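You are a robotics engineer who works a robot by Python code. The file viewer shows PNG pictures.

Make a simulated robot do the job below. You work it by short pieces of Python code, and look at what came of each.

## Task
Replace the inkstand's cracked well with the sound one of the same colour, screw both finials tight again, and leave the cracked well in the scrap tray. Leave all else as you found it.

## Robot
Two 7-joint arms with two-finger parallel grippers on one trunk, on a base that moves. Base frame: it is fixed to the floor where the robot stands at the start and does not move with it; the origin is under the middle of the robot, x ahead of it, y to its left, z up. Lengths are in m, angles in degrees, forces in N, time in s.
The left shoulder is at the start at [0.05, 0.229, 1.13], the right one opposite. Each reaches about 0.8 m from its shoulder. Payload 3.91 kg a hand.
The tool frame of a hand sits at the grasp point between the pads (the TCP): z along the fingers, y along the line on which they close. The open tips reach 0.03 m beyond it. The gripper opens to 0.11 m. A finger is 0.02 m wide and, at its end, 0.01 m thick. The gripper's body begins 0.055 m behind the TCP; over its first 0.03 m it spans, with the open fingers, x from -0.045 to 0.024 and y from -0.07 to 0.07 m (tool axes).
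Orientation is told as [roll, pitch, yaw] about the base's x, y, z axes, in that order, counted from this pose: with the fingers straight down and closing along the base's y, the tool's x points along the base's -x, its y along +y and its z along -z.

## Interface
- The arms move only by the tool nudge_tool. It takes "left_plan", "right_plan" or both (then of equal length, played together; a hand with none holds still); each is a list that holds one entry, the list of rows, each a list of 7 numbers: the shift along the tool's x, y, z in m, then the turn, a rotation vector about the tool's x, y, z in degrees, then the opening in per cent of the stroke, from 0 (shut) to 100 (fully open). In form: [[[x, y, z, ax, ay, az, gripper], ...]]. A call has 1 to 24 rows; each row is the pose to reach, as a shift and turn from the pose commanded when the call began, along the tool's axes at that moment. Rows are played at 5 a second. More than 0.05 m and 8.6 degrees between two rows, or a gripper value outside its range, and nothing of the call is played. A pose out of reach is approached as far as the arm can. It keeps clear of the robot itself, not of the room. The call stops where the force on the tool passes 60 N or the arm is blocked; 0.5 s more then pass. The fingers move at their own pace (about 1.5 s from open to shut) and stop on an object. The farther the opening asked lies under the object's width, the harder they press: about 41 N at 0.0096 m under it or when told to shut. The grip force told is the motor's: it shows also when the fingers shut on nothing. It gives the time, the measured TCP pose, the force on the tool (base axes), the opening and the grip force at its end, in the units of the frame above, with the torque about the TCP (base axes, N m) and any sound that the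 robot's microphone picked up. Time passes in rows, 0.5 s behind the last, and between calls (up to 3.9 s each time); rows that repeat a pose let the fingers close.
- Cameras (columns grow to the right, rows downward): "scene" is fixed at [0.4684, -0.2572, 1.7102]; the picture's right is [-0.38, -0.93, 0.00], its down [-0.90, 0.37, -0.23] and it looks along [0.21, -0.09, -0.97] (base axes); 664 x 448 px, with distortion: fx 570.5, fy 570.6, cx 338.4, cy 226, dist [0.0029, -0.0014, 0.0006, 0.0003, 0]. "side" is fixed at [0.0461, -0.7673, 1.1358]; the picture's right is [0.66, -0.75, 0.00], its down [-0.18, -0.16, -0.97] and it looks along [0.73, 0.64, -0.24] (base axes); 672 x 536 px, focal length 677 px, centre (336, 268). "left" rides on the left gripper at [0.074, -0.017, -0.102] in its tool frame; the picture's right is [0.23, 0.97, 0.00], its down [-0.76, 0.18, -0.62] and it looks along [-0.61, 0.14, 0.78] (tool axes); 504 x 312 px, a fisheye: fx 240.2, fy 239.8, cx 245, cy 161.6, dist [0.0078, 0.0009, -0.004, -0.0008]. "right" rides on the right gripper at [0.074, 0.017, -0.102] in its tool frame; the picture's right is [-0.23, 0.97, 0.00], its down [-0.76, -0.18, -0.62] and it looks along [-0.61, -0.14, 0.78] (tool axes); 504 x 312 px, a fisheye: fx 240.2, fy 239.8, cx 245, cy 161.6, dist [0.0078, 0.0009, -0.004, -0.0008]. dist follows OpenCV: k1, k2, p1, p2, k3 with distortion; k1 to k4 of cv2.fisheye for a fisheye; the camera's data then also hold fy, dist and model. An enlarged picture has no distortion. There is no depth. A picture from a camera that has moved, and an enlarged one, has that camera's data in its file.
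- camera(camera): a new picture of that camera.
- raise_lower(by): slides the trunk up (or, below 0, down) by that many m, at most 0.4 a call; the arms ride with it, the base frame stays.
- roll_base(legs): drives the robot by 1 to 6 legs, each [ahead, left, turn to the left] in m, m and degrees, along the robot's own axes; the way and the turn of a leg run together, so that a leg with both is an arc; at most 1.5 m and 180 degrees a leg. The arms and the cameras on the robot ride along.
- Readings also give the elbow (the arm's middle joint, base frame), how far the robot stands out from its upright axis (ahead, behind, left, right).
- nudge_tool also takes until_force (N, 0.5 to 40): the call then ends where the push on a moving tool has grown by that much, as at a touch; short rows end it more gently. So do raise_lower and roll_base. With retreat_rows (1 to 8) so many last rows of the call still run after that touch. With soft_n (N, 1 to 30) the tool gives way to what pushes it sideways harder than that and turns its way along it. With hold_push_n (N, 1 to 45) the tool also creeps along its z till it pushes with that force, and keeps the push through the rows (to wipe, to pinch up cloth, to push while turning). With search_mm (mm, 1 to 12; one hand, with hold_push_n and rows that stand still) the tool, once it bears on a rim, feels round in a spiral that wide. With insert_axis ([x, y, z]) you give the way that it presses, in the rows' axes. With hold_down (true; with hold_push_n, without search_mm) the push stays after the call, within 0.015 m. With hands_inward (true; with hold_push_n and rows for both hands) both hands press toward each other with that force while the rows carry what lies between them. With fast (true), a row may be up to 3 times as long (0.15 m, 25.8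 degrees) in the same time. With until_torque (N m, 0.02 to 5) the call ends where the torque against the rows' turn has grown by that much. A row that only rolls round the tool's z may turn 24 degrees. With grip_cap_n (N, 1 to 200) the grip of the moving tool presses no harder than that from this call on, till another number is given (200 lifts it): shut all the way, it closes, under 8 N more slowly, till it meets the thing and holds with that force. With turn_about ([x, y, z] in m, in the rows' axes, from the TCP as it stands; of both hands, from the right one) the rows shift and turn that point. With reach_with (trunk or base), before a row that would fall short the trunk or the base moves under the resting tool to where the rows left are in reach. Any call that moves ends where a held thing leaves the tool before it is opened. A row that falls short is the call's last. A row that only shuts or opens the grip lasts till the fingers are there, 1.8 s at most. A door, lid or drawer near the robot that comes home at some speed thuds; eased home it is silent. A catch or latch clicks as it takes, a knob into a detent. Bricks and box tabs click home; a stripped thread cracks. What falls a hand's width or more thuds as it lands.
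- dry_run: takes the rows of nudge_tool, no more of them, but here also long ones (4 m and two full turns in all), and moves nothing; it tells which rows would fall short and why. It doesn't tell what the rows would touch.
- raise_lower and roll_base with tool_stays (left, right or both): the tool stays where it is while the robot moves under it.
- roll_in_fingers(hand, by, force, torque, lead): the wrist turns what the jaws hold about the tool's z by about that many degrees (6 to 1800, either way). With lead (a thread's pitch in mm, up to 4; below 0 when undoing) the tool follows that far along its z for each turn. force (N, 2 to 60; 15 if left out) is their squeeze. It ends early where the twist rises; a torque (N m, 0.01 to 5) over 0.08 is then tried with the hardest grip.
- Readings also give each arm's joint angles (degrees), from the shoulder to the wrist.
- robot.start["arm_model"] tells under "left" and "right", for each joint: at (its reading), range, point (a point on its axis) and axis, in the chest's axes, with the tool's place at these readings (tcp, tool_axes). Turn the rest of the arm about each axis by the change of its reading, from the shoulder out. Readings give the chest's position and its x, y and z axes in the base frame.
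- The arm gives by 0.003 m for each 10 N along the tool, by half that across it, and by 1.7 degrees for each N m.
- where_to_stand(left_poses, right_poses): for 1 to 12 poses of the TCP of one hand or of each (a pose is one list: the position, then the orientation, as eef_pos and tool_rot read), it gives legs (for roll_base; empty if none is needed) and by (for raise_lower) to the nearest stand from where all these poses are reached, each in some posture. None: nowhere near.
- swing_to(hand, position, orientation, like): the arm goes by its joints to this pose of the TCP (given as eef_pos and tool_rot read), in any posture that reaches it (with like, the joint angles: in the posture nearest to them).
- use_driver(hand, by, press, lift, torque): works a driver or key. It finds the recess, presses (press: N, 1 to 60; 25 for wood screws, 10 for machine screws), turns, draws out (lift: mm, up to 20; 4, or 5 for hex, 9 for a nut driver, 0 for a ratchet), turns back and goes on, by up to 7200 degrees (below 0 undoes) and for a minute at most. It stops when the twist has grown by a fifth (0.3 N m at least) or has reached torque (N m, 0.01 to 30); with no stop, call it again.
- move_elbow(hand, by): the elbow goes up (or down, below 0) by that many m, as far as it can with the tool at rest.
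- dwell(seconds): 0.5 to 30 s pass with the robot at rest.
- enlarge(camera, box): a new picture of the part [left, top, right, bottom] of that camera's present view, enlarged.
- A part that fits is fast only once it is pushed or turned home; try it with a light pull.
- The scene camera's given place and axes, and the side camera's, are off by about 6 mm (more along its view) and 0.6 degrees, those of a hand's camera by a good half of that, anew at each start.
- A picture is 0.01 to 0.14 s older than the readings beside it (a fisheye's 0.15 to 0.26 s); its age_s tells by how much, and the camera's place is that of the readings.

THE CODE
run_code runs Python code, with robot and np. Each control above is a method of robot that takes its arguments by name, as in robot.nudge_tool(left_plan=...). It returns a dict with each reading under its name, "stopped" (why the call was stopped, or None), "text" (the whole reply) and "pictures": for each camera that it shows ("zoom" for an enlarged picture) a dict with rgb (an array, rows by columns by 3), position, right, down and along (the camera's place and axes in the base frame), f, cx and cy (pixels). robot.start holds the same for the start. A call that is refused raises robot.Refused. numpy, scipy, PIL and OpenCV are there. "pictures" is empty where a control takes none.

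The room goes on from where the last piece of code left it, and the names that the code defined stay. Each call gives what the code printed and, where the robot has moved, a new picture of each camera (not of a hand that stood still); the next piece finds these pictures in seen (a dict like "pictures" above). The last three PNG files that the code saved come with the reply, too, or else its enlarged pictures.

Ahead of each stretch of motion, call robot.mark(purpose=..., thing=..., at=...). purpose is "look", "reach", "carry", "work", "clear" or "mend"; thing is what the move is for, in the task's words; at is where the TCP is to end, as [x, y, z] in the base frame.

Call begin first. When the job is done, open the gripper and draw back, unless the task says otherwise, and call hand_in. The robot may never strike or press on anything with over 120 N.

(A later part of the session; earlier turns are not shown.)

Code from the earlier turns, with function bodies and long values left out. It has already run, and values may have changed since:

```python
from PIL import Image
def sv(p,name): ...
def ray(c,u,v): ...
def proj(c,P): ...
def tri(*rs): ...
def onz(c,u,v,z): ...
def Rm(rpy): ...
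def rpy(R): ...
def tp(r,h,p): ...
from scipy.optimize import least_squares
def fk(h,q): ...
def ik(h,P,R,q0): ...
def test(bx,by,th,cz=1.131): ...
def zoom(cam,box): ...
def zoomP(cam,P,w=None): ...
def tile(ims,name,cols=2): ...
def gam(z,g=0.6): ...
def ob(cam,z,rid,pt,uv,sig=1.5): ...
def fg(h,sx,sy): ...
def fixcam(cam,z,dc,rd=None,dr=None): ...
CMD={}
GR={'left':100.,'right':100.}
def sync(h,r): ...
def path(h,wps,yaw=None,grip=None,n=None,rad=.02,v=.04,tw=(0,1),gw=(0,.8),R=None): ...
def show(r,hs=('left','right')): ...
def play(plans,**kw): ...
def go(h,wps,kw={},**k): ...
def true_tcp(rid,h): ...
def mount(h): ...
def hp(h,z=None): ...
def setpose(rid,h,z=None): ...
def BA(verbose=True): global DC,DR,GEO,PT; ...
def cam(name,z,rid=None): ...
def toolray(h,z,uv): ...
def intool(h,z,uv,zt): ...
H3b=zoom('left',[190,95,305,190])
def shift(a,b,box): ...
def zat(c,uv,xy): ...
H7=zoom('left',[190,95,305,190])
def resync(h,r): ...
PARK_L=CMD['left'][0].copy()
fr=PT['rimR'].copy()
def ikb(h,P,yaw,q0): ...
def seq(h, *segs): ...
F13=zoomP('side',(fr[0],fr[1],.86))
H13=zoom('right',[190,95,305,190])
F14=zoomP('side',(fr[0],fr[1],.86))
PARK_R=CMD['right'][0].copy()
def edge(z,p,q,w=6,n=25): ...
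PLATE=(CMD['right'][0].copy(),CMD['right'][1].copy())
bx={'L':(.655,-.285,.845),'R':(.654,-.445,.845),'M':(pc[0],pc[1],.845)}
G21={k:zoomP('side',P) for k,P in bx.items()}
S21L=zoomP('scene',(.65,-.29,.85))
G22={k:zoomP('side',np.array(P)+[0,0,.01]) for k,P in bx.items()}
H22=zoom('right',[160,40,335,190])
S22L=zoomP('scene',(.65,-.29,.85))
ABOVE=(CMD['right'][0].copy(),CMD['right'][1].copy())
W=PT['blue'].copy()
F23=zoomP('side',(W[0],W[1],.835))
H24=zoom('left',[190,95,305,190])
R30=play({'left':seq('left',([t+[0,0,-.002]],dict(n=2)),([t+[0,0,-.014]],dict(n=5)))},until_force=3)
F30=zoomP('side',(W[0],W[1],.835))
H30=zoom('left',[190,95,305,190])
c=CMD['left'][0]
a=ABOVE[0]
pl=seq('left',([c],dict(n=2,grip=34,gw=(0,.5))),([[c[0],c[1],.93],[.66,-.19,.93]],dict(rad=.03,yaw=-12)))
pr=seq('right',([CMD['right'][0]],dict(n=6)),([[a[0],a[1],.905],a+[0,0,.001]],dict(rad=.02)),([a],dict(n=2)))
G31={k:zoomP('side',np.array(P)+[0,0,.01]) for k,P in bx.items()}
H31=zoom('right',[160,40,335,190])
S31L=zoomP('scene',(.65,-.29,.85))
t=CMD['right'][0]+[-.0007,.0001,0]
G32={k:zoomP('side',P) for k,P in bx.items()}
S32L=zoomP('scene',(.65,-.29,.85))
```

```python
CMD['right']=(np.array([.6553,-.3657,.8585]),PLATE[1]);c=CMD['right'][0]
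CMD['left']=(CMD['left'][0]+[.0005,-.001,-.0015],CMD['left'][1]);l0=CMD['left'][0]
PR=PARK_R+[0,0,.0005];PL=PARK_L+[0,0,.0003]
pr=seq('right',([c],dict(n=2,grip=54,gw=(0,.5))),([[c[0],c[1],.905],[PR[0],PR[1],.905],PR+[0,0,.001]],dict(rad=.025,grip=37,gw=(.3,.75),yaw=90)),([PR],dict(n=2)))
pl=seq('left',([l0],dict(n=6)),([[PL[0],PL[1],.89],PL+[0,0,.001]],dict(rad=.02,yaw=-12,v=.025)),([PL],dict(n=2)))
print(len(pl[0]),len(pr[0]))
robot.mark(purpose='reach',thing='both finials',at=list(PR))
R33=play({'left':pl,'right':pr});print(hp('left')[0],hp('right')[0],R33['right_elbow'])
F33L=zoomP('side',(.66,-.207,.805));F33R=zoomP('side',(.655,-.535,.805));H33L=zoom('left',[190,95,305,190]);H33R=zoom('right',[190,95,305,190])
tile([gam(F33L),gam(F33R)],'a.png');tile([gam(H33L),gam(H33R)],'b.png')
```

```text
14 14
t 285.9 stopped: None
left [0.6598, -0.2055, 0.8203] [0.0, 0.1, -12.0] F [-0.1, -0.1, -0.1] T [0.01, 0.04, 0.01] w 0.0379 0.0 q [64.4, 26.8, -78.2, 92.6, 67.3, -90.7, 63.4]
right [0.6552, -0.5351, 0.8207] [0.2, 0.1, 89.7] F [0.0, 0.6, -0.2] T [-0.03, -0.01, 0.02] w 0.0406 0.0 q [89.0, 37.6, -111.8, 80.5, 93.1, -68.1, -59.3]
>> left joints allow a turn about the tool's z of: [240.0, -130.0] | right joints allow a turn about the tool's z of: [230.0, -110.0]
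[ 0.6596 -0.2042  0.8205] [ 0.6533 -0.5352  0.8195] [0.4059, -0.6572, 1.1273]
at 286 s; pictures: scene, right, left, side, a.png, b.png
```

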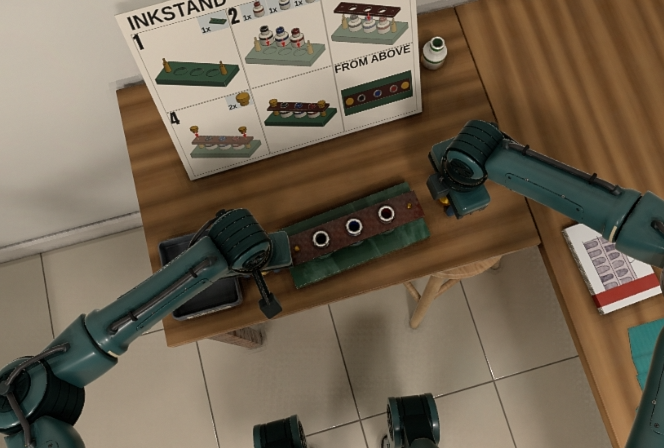

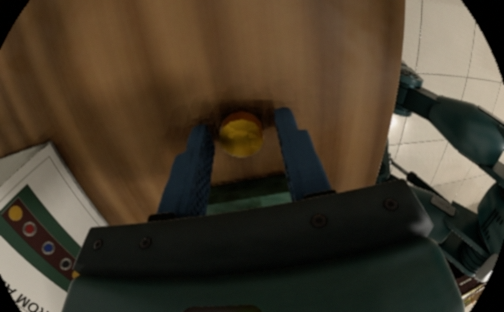

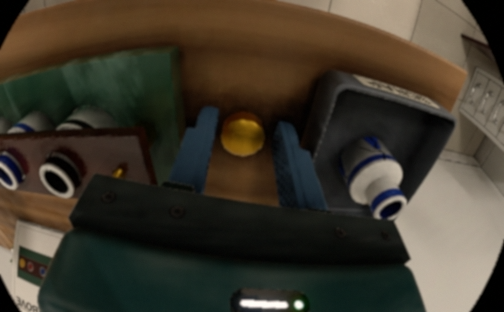

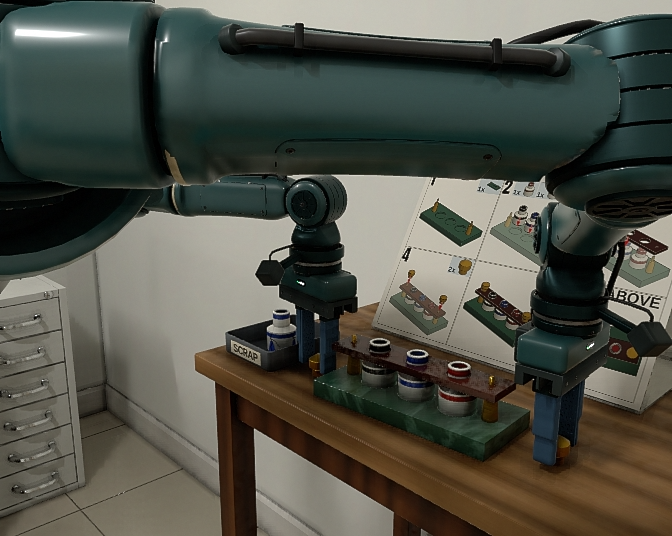

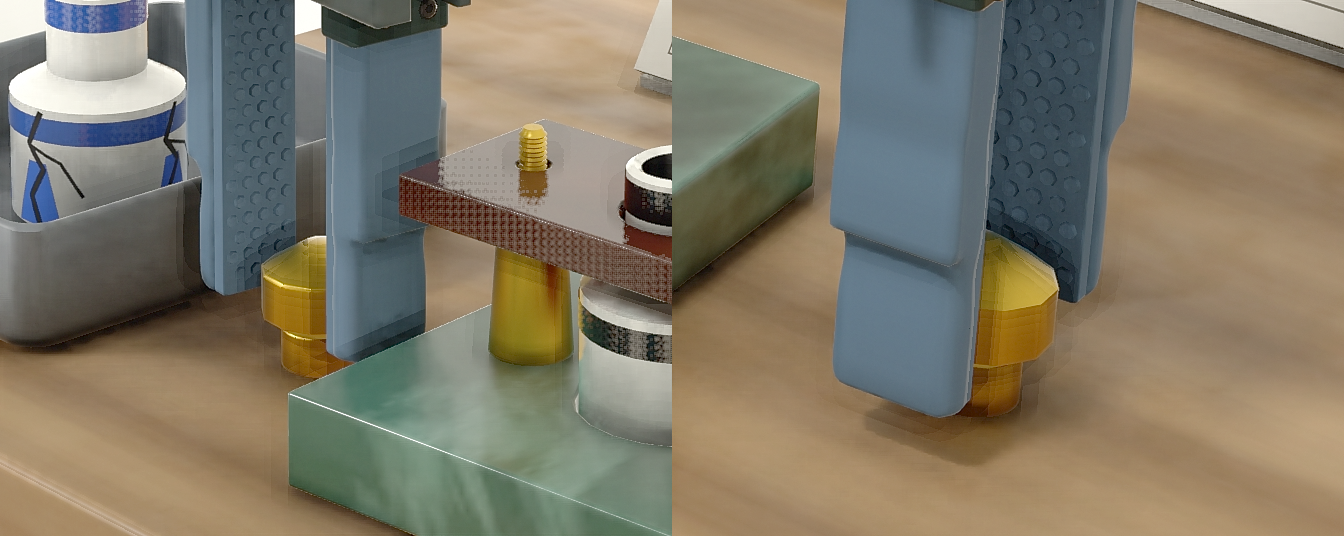

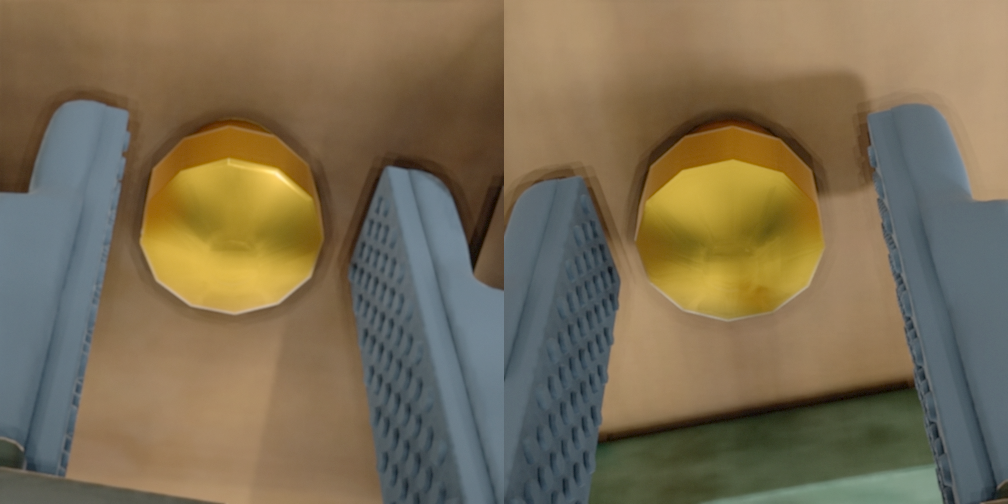

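```python
def rimfit(h,z,V,r=None,zt=None):
    def f(x):
        P=np.array([intool(h,z,uv,zt if zt else x[2]) for uv in V]);return np.linalg.norm(P[:,:2]-x[:2],axis=1)-(r if r else x[2])
    s=least_squares(f,[0,0,.02 if r else .013],x_scale=1e-3);return s.x
V3=[(251,161),(298,172),(337,238),(326,277),(291,305),(246,314),(201,302),(169,273),(158,235),(170,197),(205,170)]
VL=[(231,158),(277,166),(311,196),(324,237),(313,276),(279,304),(234,315),(189,305),(154,276),(140,236),(185,167)]
VR=[(229,158),(274,168),(308,198),(322,242),(310,282),(274,311),(226,321),(178,311),(143,281),(131,240),(183,168)]
print(rimfit('left',H3b,V3,zt=.0203)*1000)
eL=rimfit('left',H33L,VL,zt=.0184);eR=rimfit('right',H33R,VR,zt=.0181);print(eL*1000,eR*1000)
print('right at first grip',intool('right',H13,(230,230),.0203)*1000,'left centred',intool('left',H7,(245.5,223),.02)*1000)
tl=CMD['left'][0]+CMD['left'][1]@np.array([eL[0],eL[1],-.0018]);tr=CMD['right'][0]+CMD['right'][1]@np.array([eR[0],eR[1],-.002])
R34=play({'left':seq('left',([tl],dict(n=2,grip=30,gw=(0,1))),([tl],dict(n=3,grip=19.5,gw=(0,.6)))),'right':seq('right',([tr],dict(n=2,grip=30,gw=(0,1))),([tr],dict(n=3,grip=19.5,gw=(0,.6))))})
F34L=zoomP('side',(.66,-.207,.805));F34R=zoomP('side',(.655,-.535,.805));H34L=zoom('left',[190,95,305,190]);H34R=zoom('right',[190,95,305,190])
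tile([gam(F34L),gam(F34R)],'a.png');tile([gam(H34L),gam(H34R)],'b.png');print(shift(H7,H34L,(175,110,320,305)),shift(H13,H34R,(150,110,310,315)))
```

```text
[-2.0045  0.9563 13.4328]
[-1.1737 -1.6288 13.5436] [ 0.6578 -0.7926 13.5555]
right at first grip [ 1.5886 -0.0837 20.3   ] left centred [ 1.182  -0.2134 20.    ]
t 287.6 stopped: None
left [0.6582, -0.2086, 0.8227] [0.0, 0.0, -12.0] F [0.1, -0.8, 0.0] T [0.0, -0.04, 0.0] w 0.0255 15.6 q [64.6, 26.3, -78.1, 92.3, 67.4, -90.9, 63.5]
right [0.6557, -0.5349, 0.824] [0.2, 0.1, 89.7] F [-0.6, -0.2, -0.9] T [0.02, 0.0, 0.01] w 0.0255 15.7 q [89.2, 37.6, -111.7, 80.4, 93.3, -68.4, -59.5]
>> left joints allow a turn about the tool's z of: [240.0, -130.0] | right joints allow a turn about the tool's z of: [230.0, -110.0]
(-5, -2, 0.858) (-1, 1, 0.844)
at 288 s; pictures: scene, right, left, side, a.png, b.png
```

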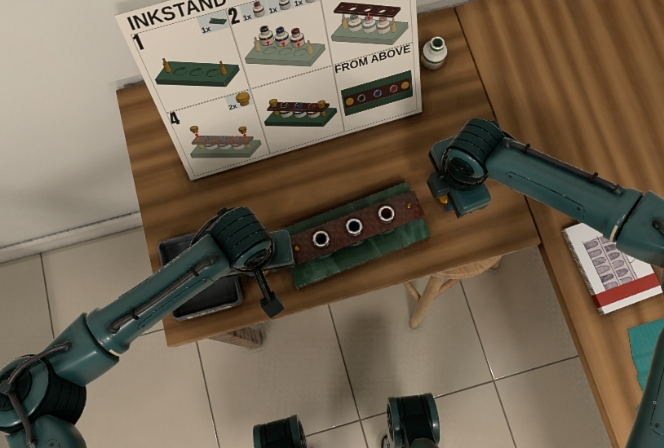

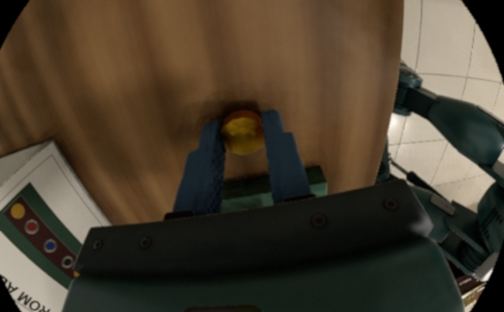

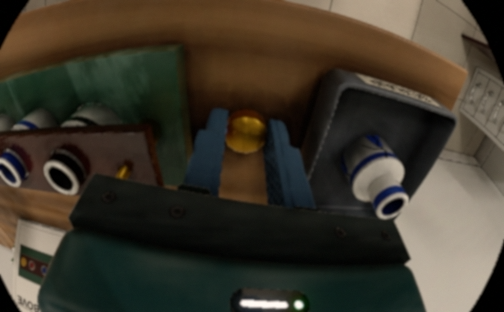

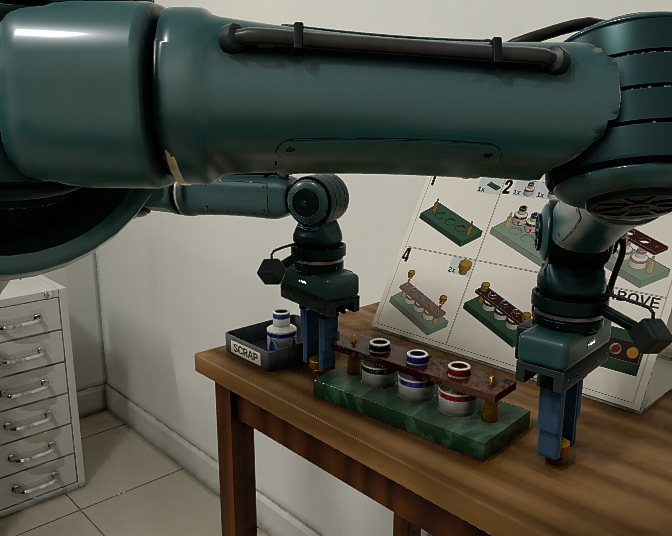

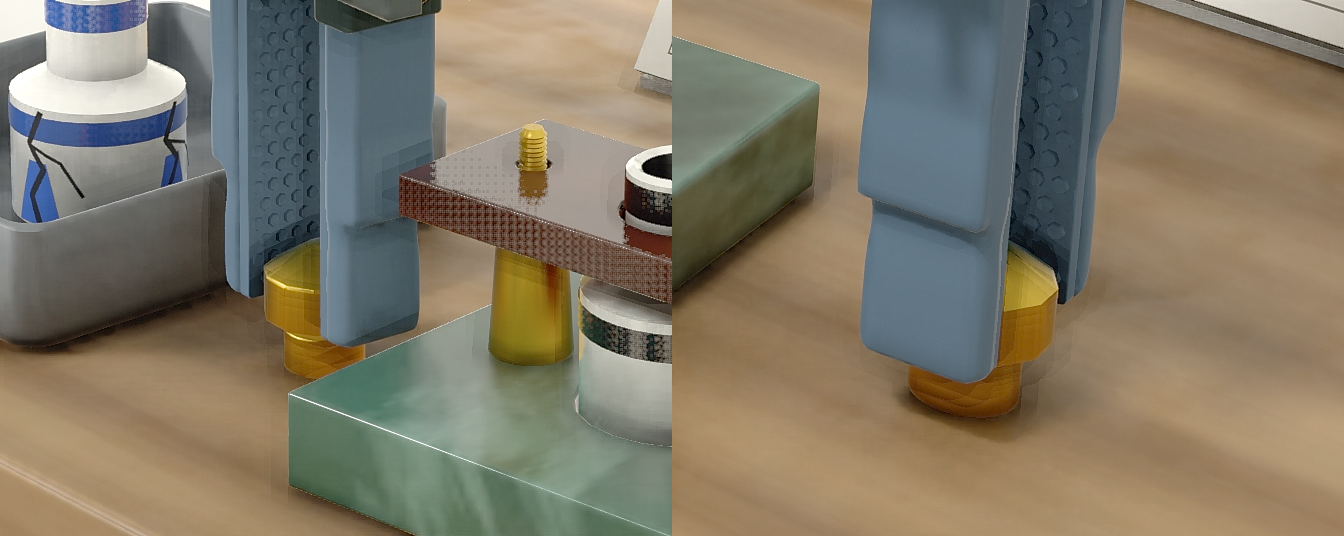

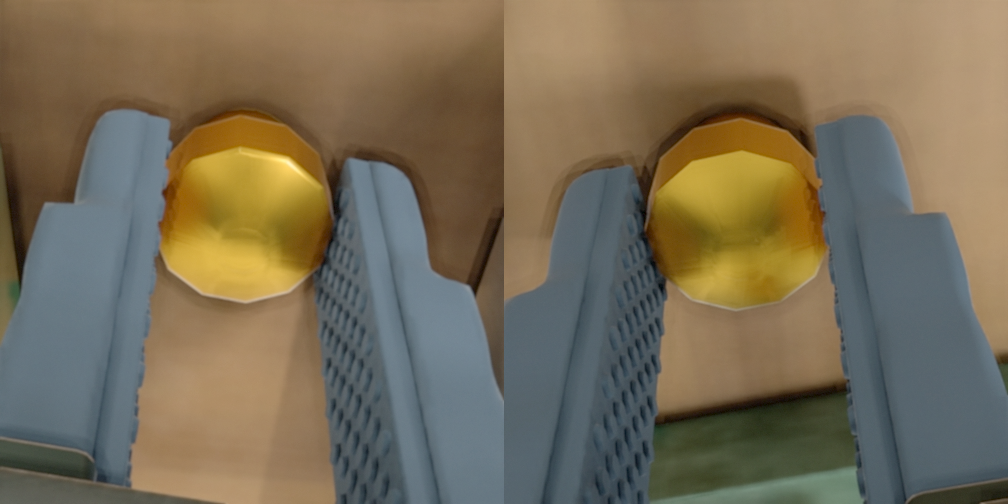

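```python
c=CMD['right'][0];sR=np.array([.6546,-.4603,.8972])
robot.mark(purpose='carry',thing='right finial',at=[sR[0],sR[1],.888])
R35=play({'right':seq('right',([[c[0],c[1],.912],[sR[0],sR[1],.912],sR+[0,0,.001]],dict(rad=.018,v=.03)),([sR],dict(n=3)))})
print(hp('right')[0],R35['right_elbow'])
F35=zoomP('side',(fr[0],fr[1],.86));H35=zoom('right',[150,20,335,200])
Image.fromarray(gam(F35)).save('a.png');Image.fromarray(gam(H35)).save('b.png');Image.fromarray(gam(F35)[220:380,220:400]).resize((900,800),Image.BICUBIC).save('c.png')
```

```text
t 289.8 stopped: None
right [0.6538, -0.4604, 0.8982] [0.2, 0.1, 89.6] F [0.6, -0.8, -1.4] T [-0.01, 0.0, 0.01] w 0.0255 15.3 q [95.8, 32.7, -107.2, 87.8, 95.7, -76.5, -48.1]
>> right joints allow a turn about the tool's z of: [220.0, -120.0]
[ 0.6535 -0.4606  0.897 ] [0.4217, -0.6382, 1.1577]
at 290 s; pictures: scene, right, side, a.png, b.png, c.png
```

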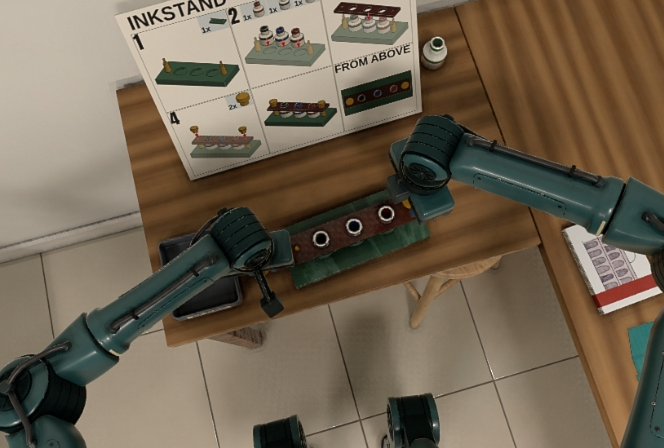

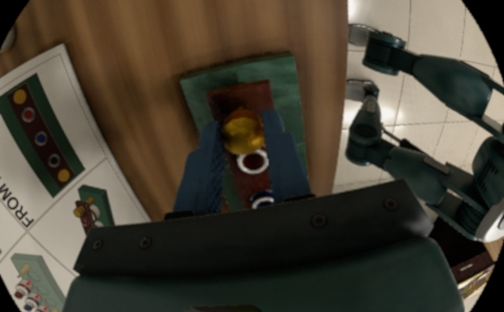

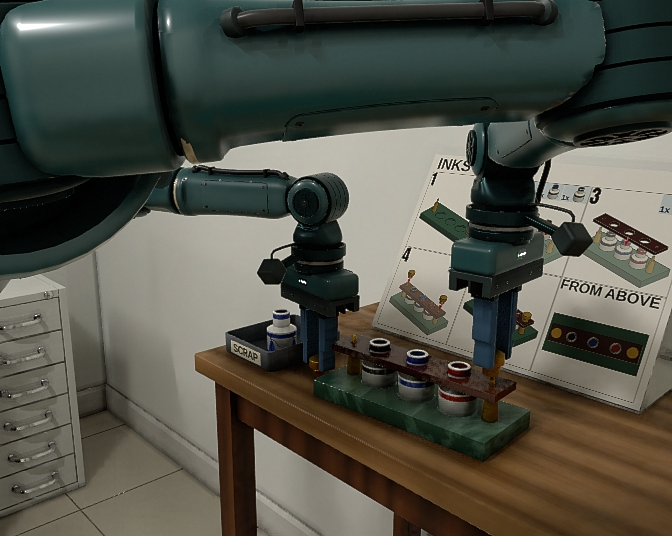

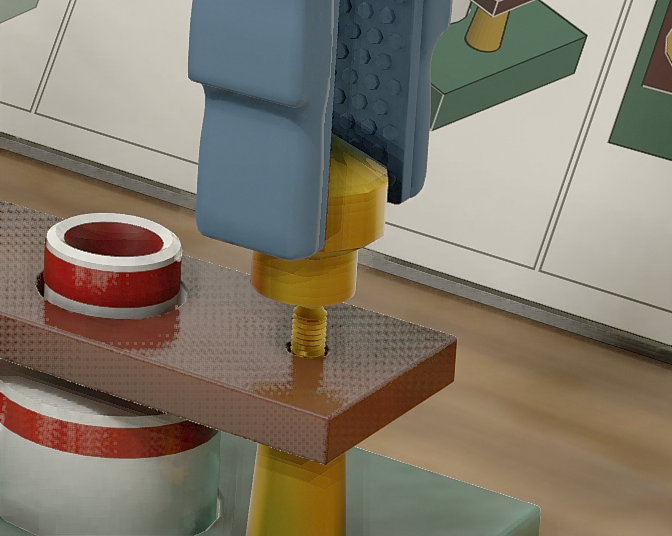

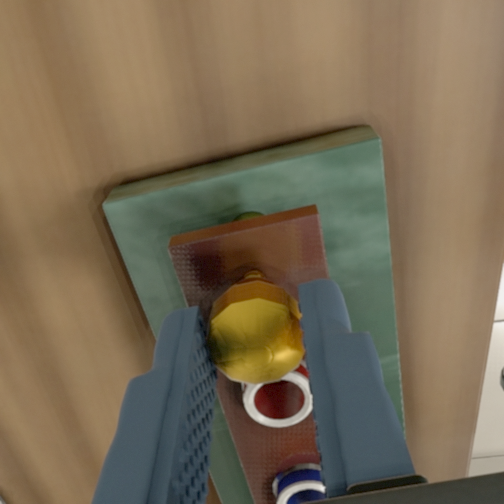

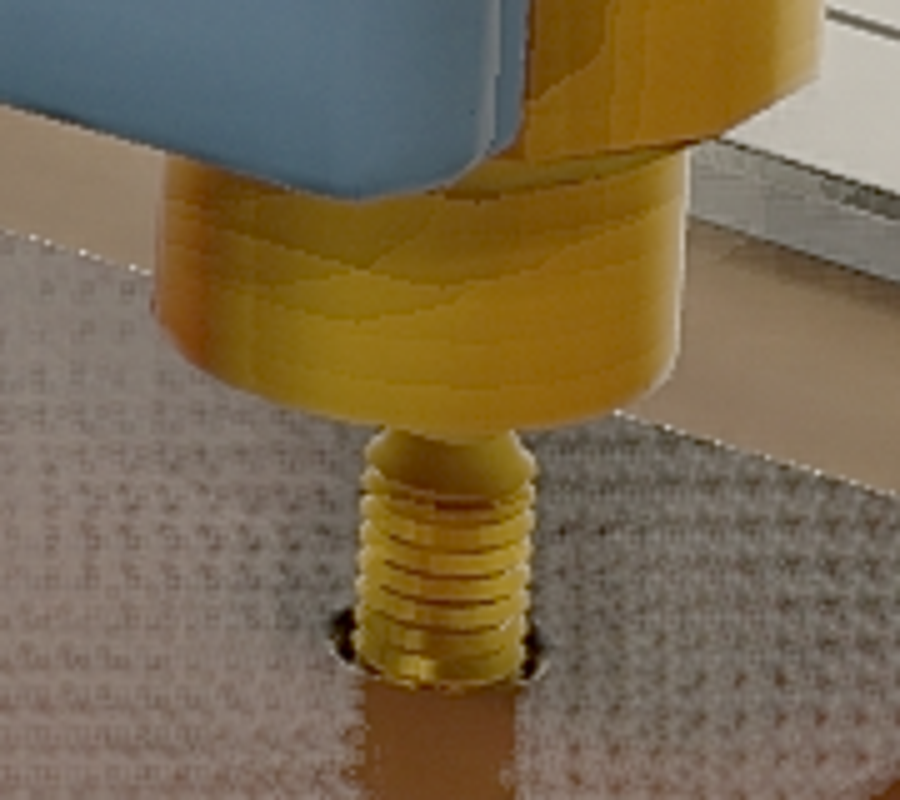

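```python
H35z=zoom('right',[200,72,284,124]);Image.fromarray(gam(H35z,.5)).resize((1008,1008),Image.BICUBIC).save('a.png')
zt=.8976-.8415
for uv in ((168,248),(317,214)): print('plate',intool('right',H35,uv,zt)*1000)
for uv in ((102,204),(381,139)): print('base',intool('right',H35,uv,.8976-.8002)*1000)
print('red',intool('right',H35,(279,399),.8976-.8514)*1000)
print('rim',intool('right',H35,(256,341),.0203)*1000)
```

```text
plate [ 17.5284 -22.8826  56.1   ]
plate [17.4847 22.4525 56.1   ]
base [ 23.3294 -51.3219  97.4   ]
base [22.2939 48.809  97.4   ]
red [-39.1687  -0.9246  46.2   ]
rim [ 1.4689  0.4624 20.3   ]
at 290 s; pictures: a.png
```

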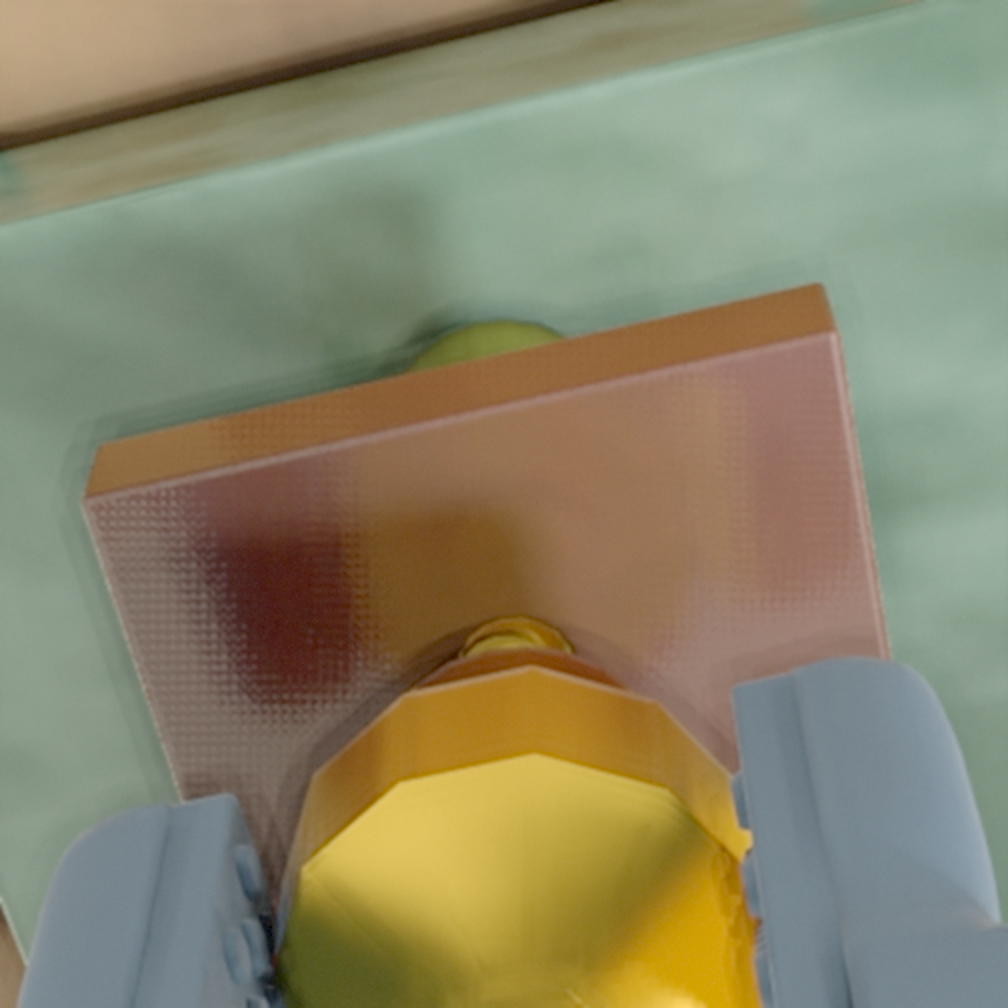

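```python
print('stud',intool('right',H35z,(255.5,334),zt)*1000, 'stem edge',intool('right',H35z,(260,325),.0425)*1000)
t=CMD['right'][0]+[.0008,-.0010,0]
R36=play({'right':seq('right',([t+[0,0,-.0005]],dict(n=2)),([t+[0,0,-.012]],dict(n=7)))},until_force=3)
print(hp('right')[0])
F36=zoomP('side',(fr[0],fr[1],.86));H36=zoom('right',[190,95,305,190])
tile([gam(F14),gam(F36)],'a.png');tile([gam(H34R),gam(H36)],'b.png')
```

```text
stud [ 1.1212 -0.3209 56.1   ] stem edge [ 8.5882  2.0095 42.5   ]
t 291.9 stopped: stopped in row 8 (right hand): the force on the tool changed by as much as was asked; the commanded pose now lies on the row's line, as far along as the tool got
right [0.6543, -0.4613, 0.8884] [0.4, 0.1, 89.6] F [0.0, 0.0, 0.0] T [-0.02, 0.03, -0.03] w 0.0255 15.4 q [94.9, 32.6, -107.4, 87.3, 95.1, -75.9, -48.4]
>> right joints allow a turn about the tool's z of: [220.0, -120.0] | stopped in row 8 (right hand): the force on the tool changed by as much as was asked; the commanded pose now lies on the row's line, as far along as the tool got
[ 0.6543 -0.4614  0.8889]
at 292 s; pictures: scene, right, side, a.png, b.png
```

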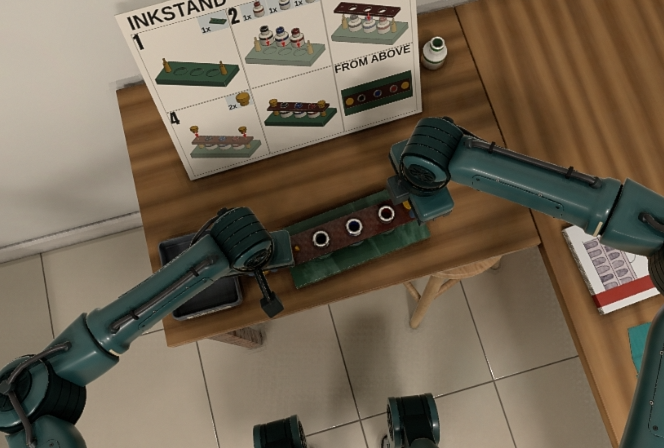

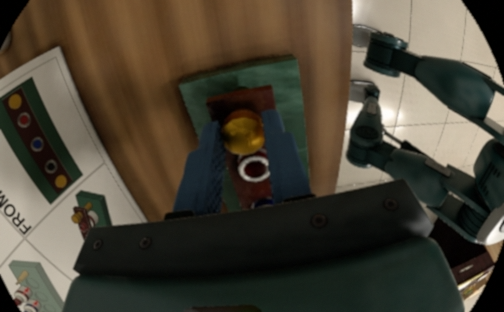

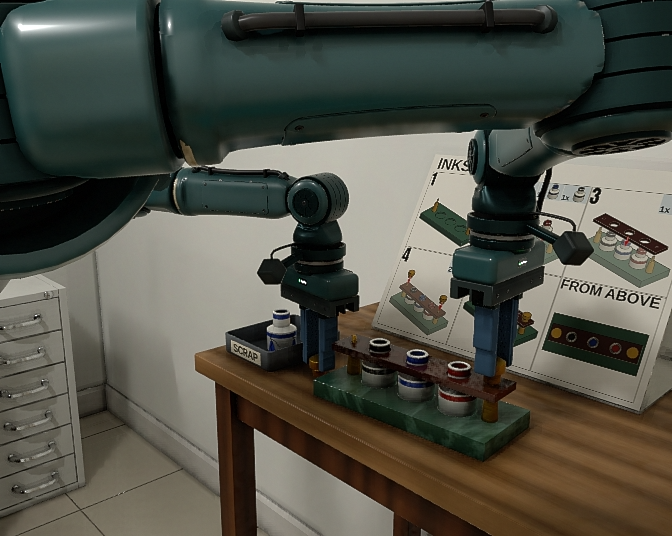

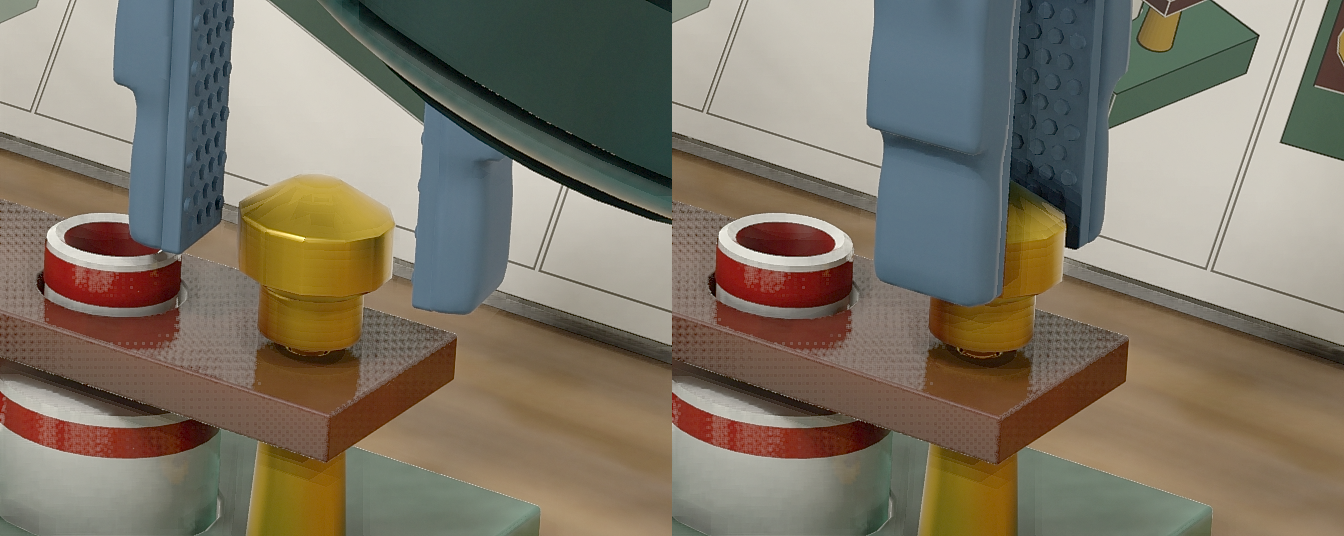

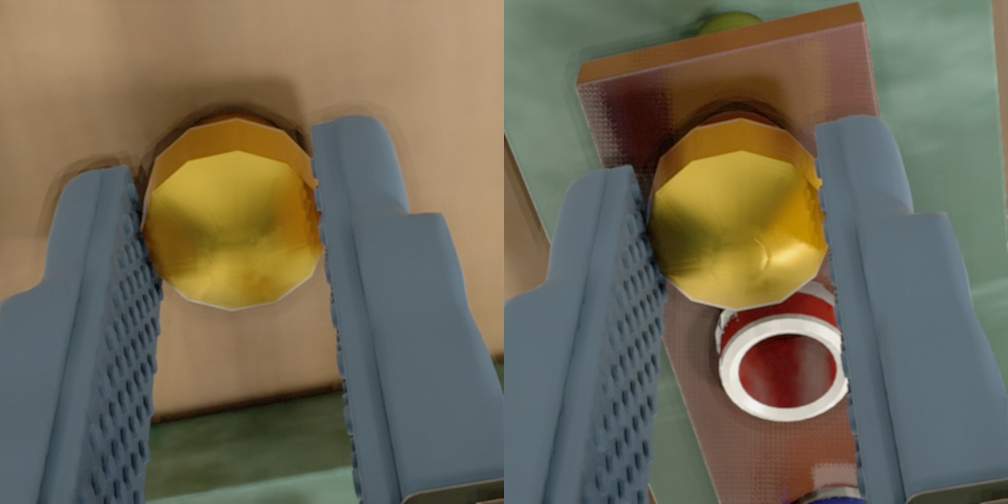

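```python
robot.mark(purpose='work',thing='right finial',at=[.6545,-.461,.885])
R37=robot.roll_in_fingers(hand='right',by=720,force=15,lead=1.0)
show(R37,['right']);print(hp('right')[0],R37['right_elbow'])
F37=zoomP('side',(fr[0],fr[1],.86));H37=zoom('right',[190,95,305,190])
tile([gam(F13),gam(F37)],'a.png');tile([gam(H36),gam(H37)],'b.png');print(shift(F13,F37,(280,390,470,480)))
```

```text
t 330.8 stopped: None
right [0.6541, -0.4604, 0.8864] [0.1, 0.3, -90.9] F [1.3, 0.3, 0.1] T [0.03, -0.03, 0.01] w 0.0394 0.1 q [56.1, 25.7, -49.3, 87.5, 57.0, -109.5, 123.8]
>> fingers rolled: 720.0 | strokes: 5
[ 0.6538 -0.4608  0.8863] [0.405, -0.6029, 0.9875]
(202, 24, 0.512)
at 331 s; pictures: scene, right, side, a.png, b.png
```

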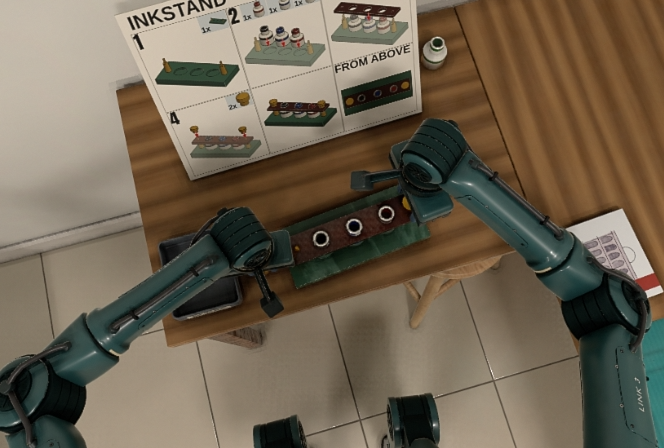

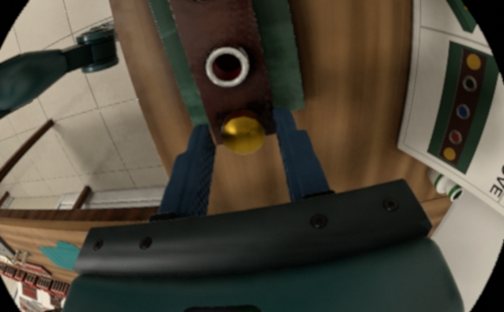

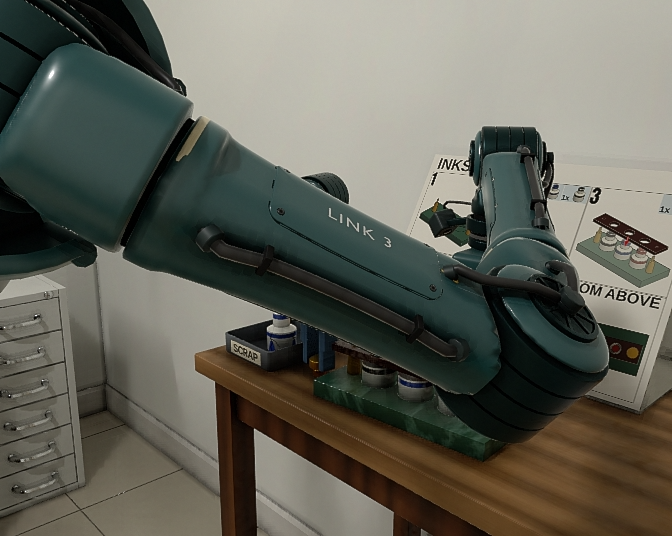

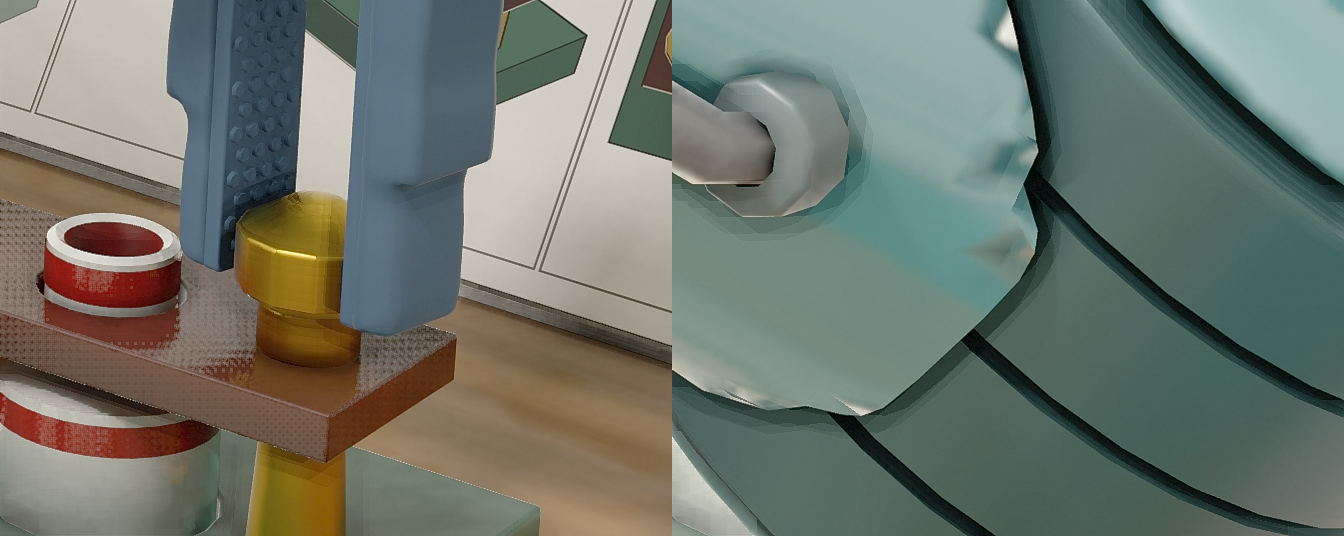

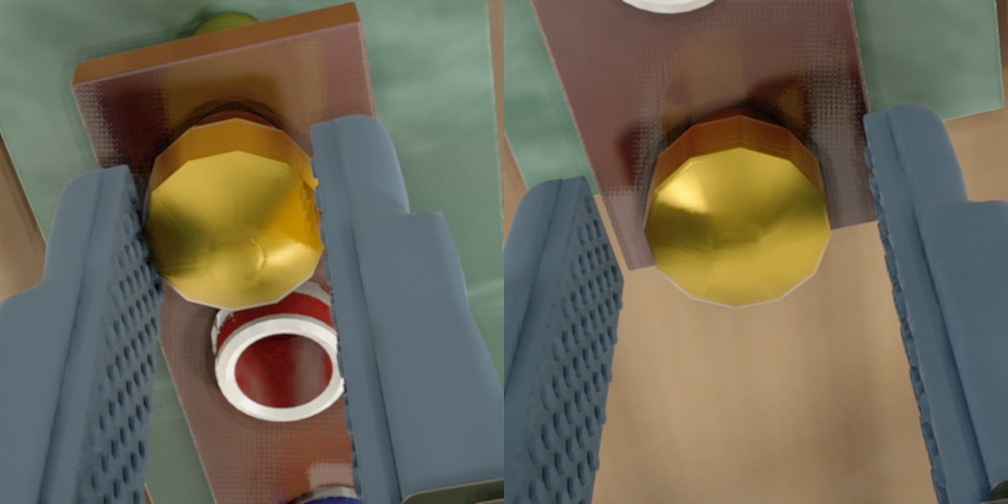

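```python
R38=robot.roll_in_fingers(hand='right',by=720,force=15,lead=1.0,torque=0.35)
show(R38,['right']);print(hp('right')[0],R38['right_elbow'])
F38=zoomP('side',(fr[0],fr[1],.86));H38=zoom('right',[190,95,305,190]);S38L=zoomP('scene',(.65,-.29,.85))
tile([gam(H37),gam(H38)],'b.png');tile([S32L,S38L],'a.png');print(shift(S32L,S38L,(330,160,430,270)))
```

```text
t 386.5 stopped: the twist at the wrist rose to the torque asked for
right [0.655, -0.4613, 0.8847] [0.1, -0.5, 97.4] F [-0.1, -0.1, 0.3] T [0.02, -0.02, -0.01] w 0.0402 0.1 q [66.8, 31.7, -66.7, 87.3, 70.1, -98.9, -59.4]
>> fingers rolled: 530.0 | strokes: 5 | stopped: the twist at the wrist rose to the torque asked for
[ 0.6534 -0.4617  0.8844] [0.4054, -0.6286, 1.0365]
(0, 0, 0.983)
at 387 s; pictures: scene, right, side, b.png, a.png
```

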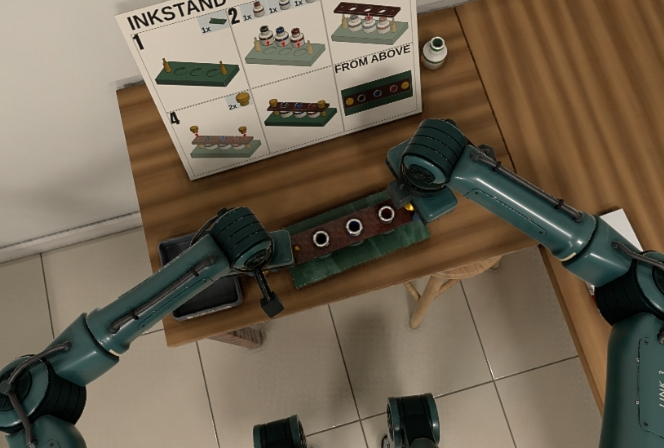

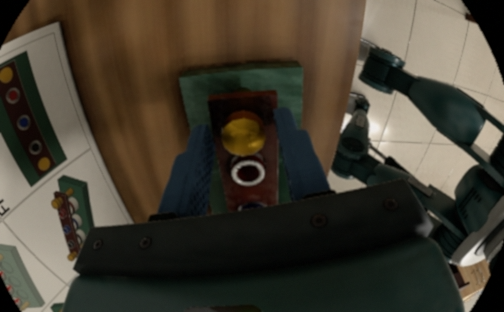

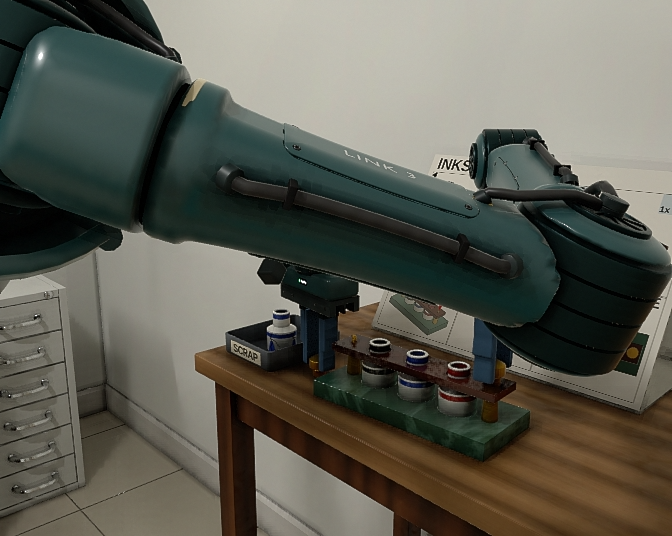

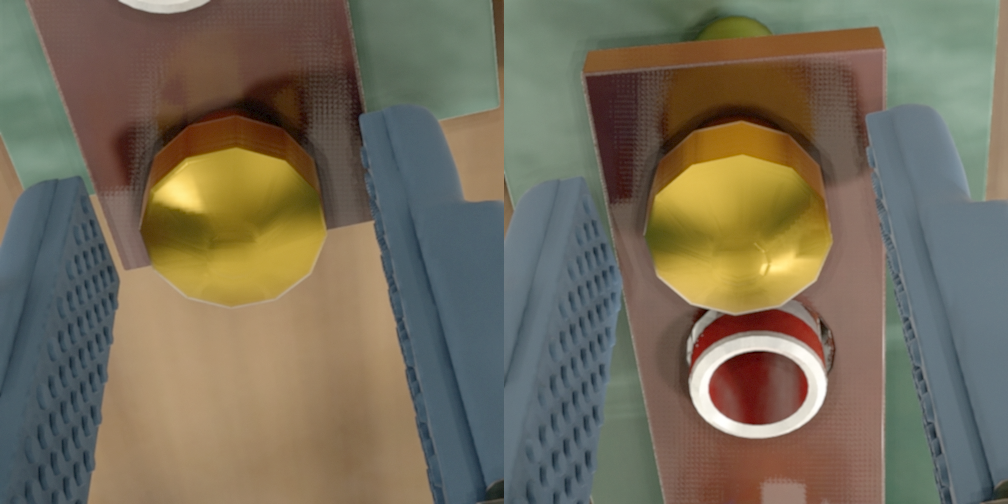

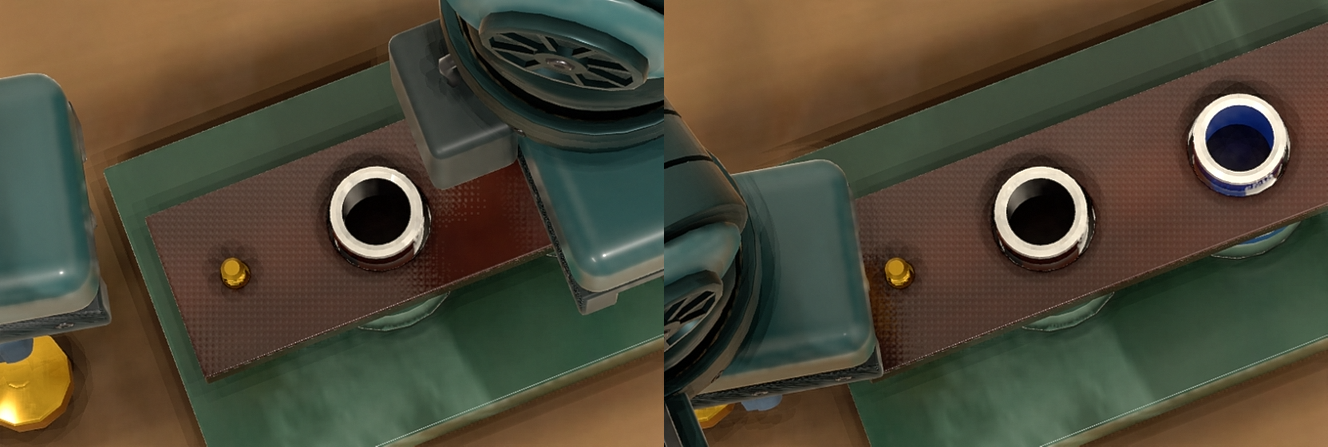

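```python
tile([gam(F13),gam(F38)],'a.png')
resync('right',R38);GR['right']=36.5;c=CMD['right'][0]
pr=path('right',[[c[0],c[1],.93],[.60,-.58,1.01]],rad=.04,yaw=60,tw=(.3,1),grip=60,gw=(.3,1))
print(len(pr[0]),robot.dry_run(right_plan=[pr[0]])['text'])
Cx=np.array(R38['chest axes']).T;co=np.array(R38['chest position'])
print(ikb('right',[.60,-.58,1.01],60,R38['right_joint angles']))
```

```text
sync right [ 0.6542 -0.4615  0.8845] [ 0.0869 -0.4429 97.3536]
7 every row is in reach
(array([  74.1,   49.5,  -55.7,   95.4,   81.2, -112.6,  -31. ]), np.float64(0.0), array([ 0.347, -0.697,  1.087]))
at 387 s; pictures: scene, side, a.png
```

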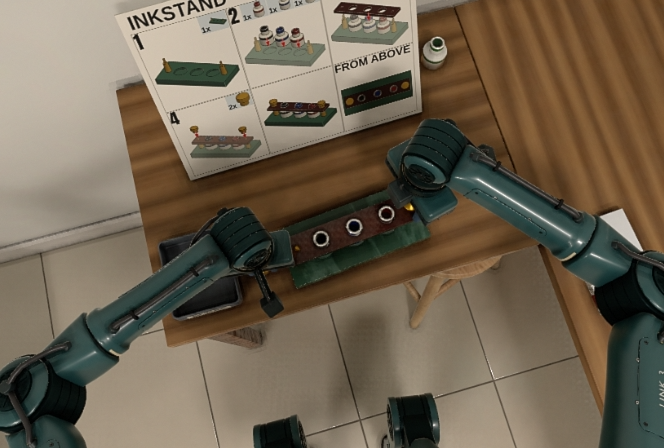

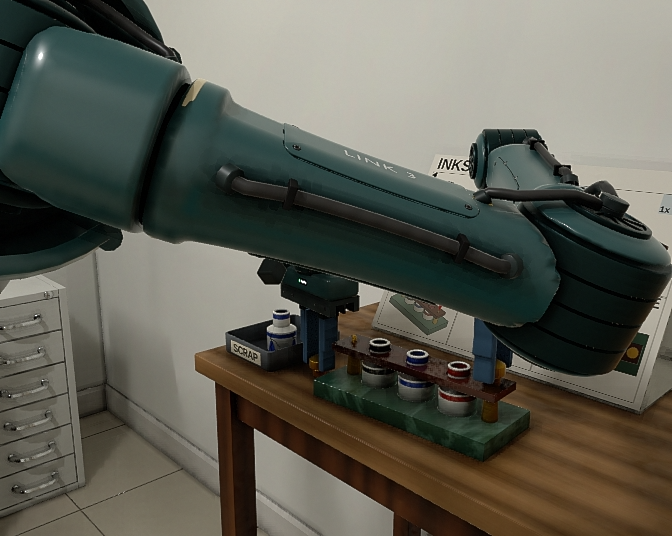

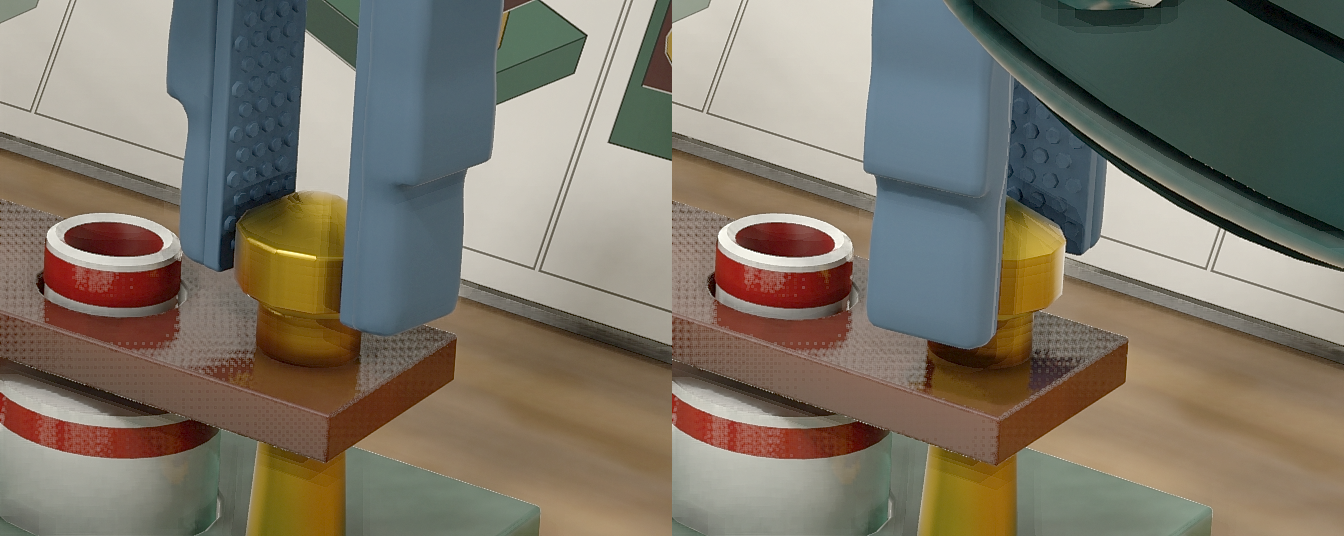

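```python
l0=CMD['left'][0];sL=l0+[-.0036,-.0635,.0752];print(l0,sL)
pl=seq('left',([[l0[0],l0[1],.915],[sL[0],sL[1],.915],sL+[0,0,.001]],dict(rad=.016,v=.028)),([sL],dict(n=3)))
pr=path('right',[[c[0],c[1],.93],[.60,-.58,1.0]],rad=.04,yaw=75,tw=(.3,1),grip=70,gw=(.35,1),n=9)
robot.mark(purpose='carry',thing='left finial',at=[.656,-.2703,.888])
R39=play({'left':pl,'right':pr});print(hp('left')[0],R39['right_elbow'])
F39=zoom('side',[305,295,417,384.3]);H39=zoom('left',[205,72,289,124]);S39L=zoomP('scene',(.65,-.29,.85))
Image.fromarray(gam(F39)[160:320,210:390]).resize((900,800),Image.BICUBIC).save('a.png');Image.fromarray(gam(H39,.5)).resize((1008,1008),Image.BICUBIC).save('b.png');sv(S39L,'c.png')
```

```text
[ 0.6606 -0.2081  0.824 ] [ 0.657  -0.2716  0.8992]
t 388.8 stopped: None
left [0.6557, -0.271, 0.8991] [0.0, 0.1, -12.0] F [-1.1, 0.5, -1.4] T [-0.01, -0.01, 0.0] w 0.0255 15.6 q [72.5, 15.8, -75.3, 87.1, 72.5, -98.7, 67.9]
right [0.6011, -0.5795, 1.0012] [-0.2, 0.0, 75.2] F [-0.5, 0.7, -0.4] T [-0.05, 0.01, -0.05] w 0.0768 0.0 q [81.2, 52.6, -67.9, 95.7, 86.0, -105.2, -45.8]
>> left joints allow a turn about the tool's z of: [240.0, -110.0] | right joints allow a turn about the tool's z of: [220.0, -120.0]
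[ 0.6565 -0.2717  0.8988] [0.3406, -0.7037, 1.1139]
at 389 s; pictures: scene, right, left, side, a.png, b.png, c.png
```

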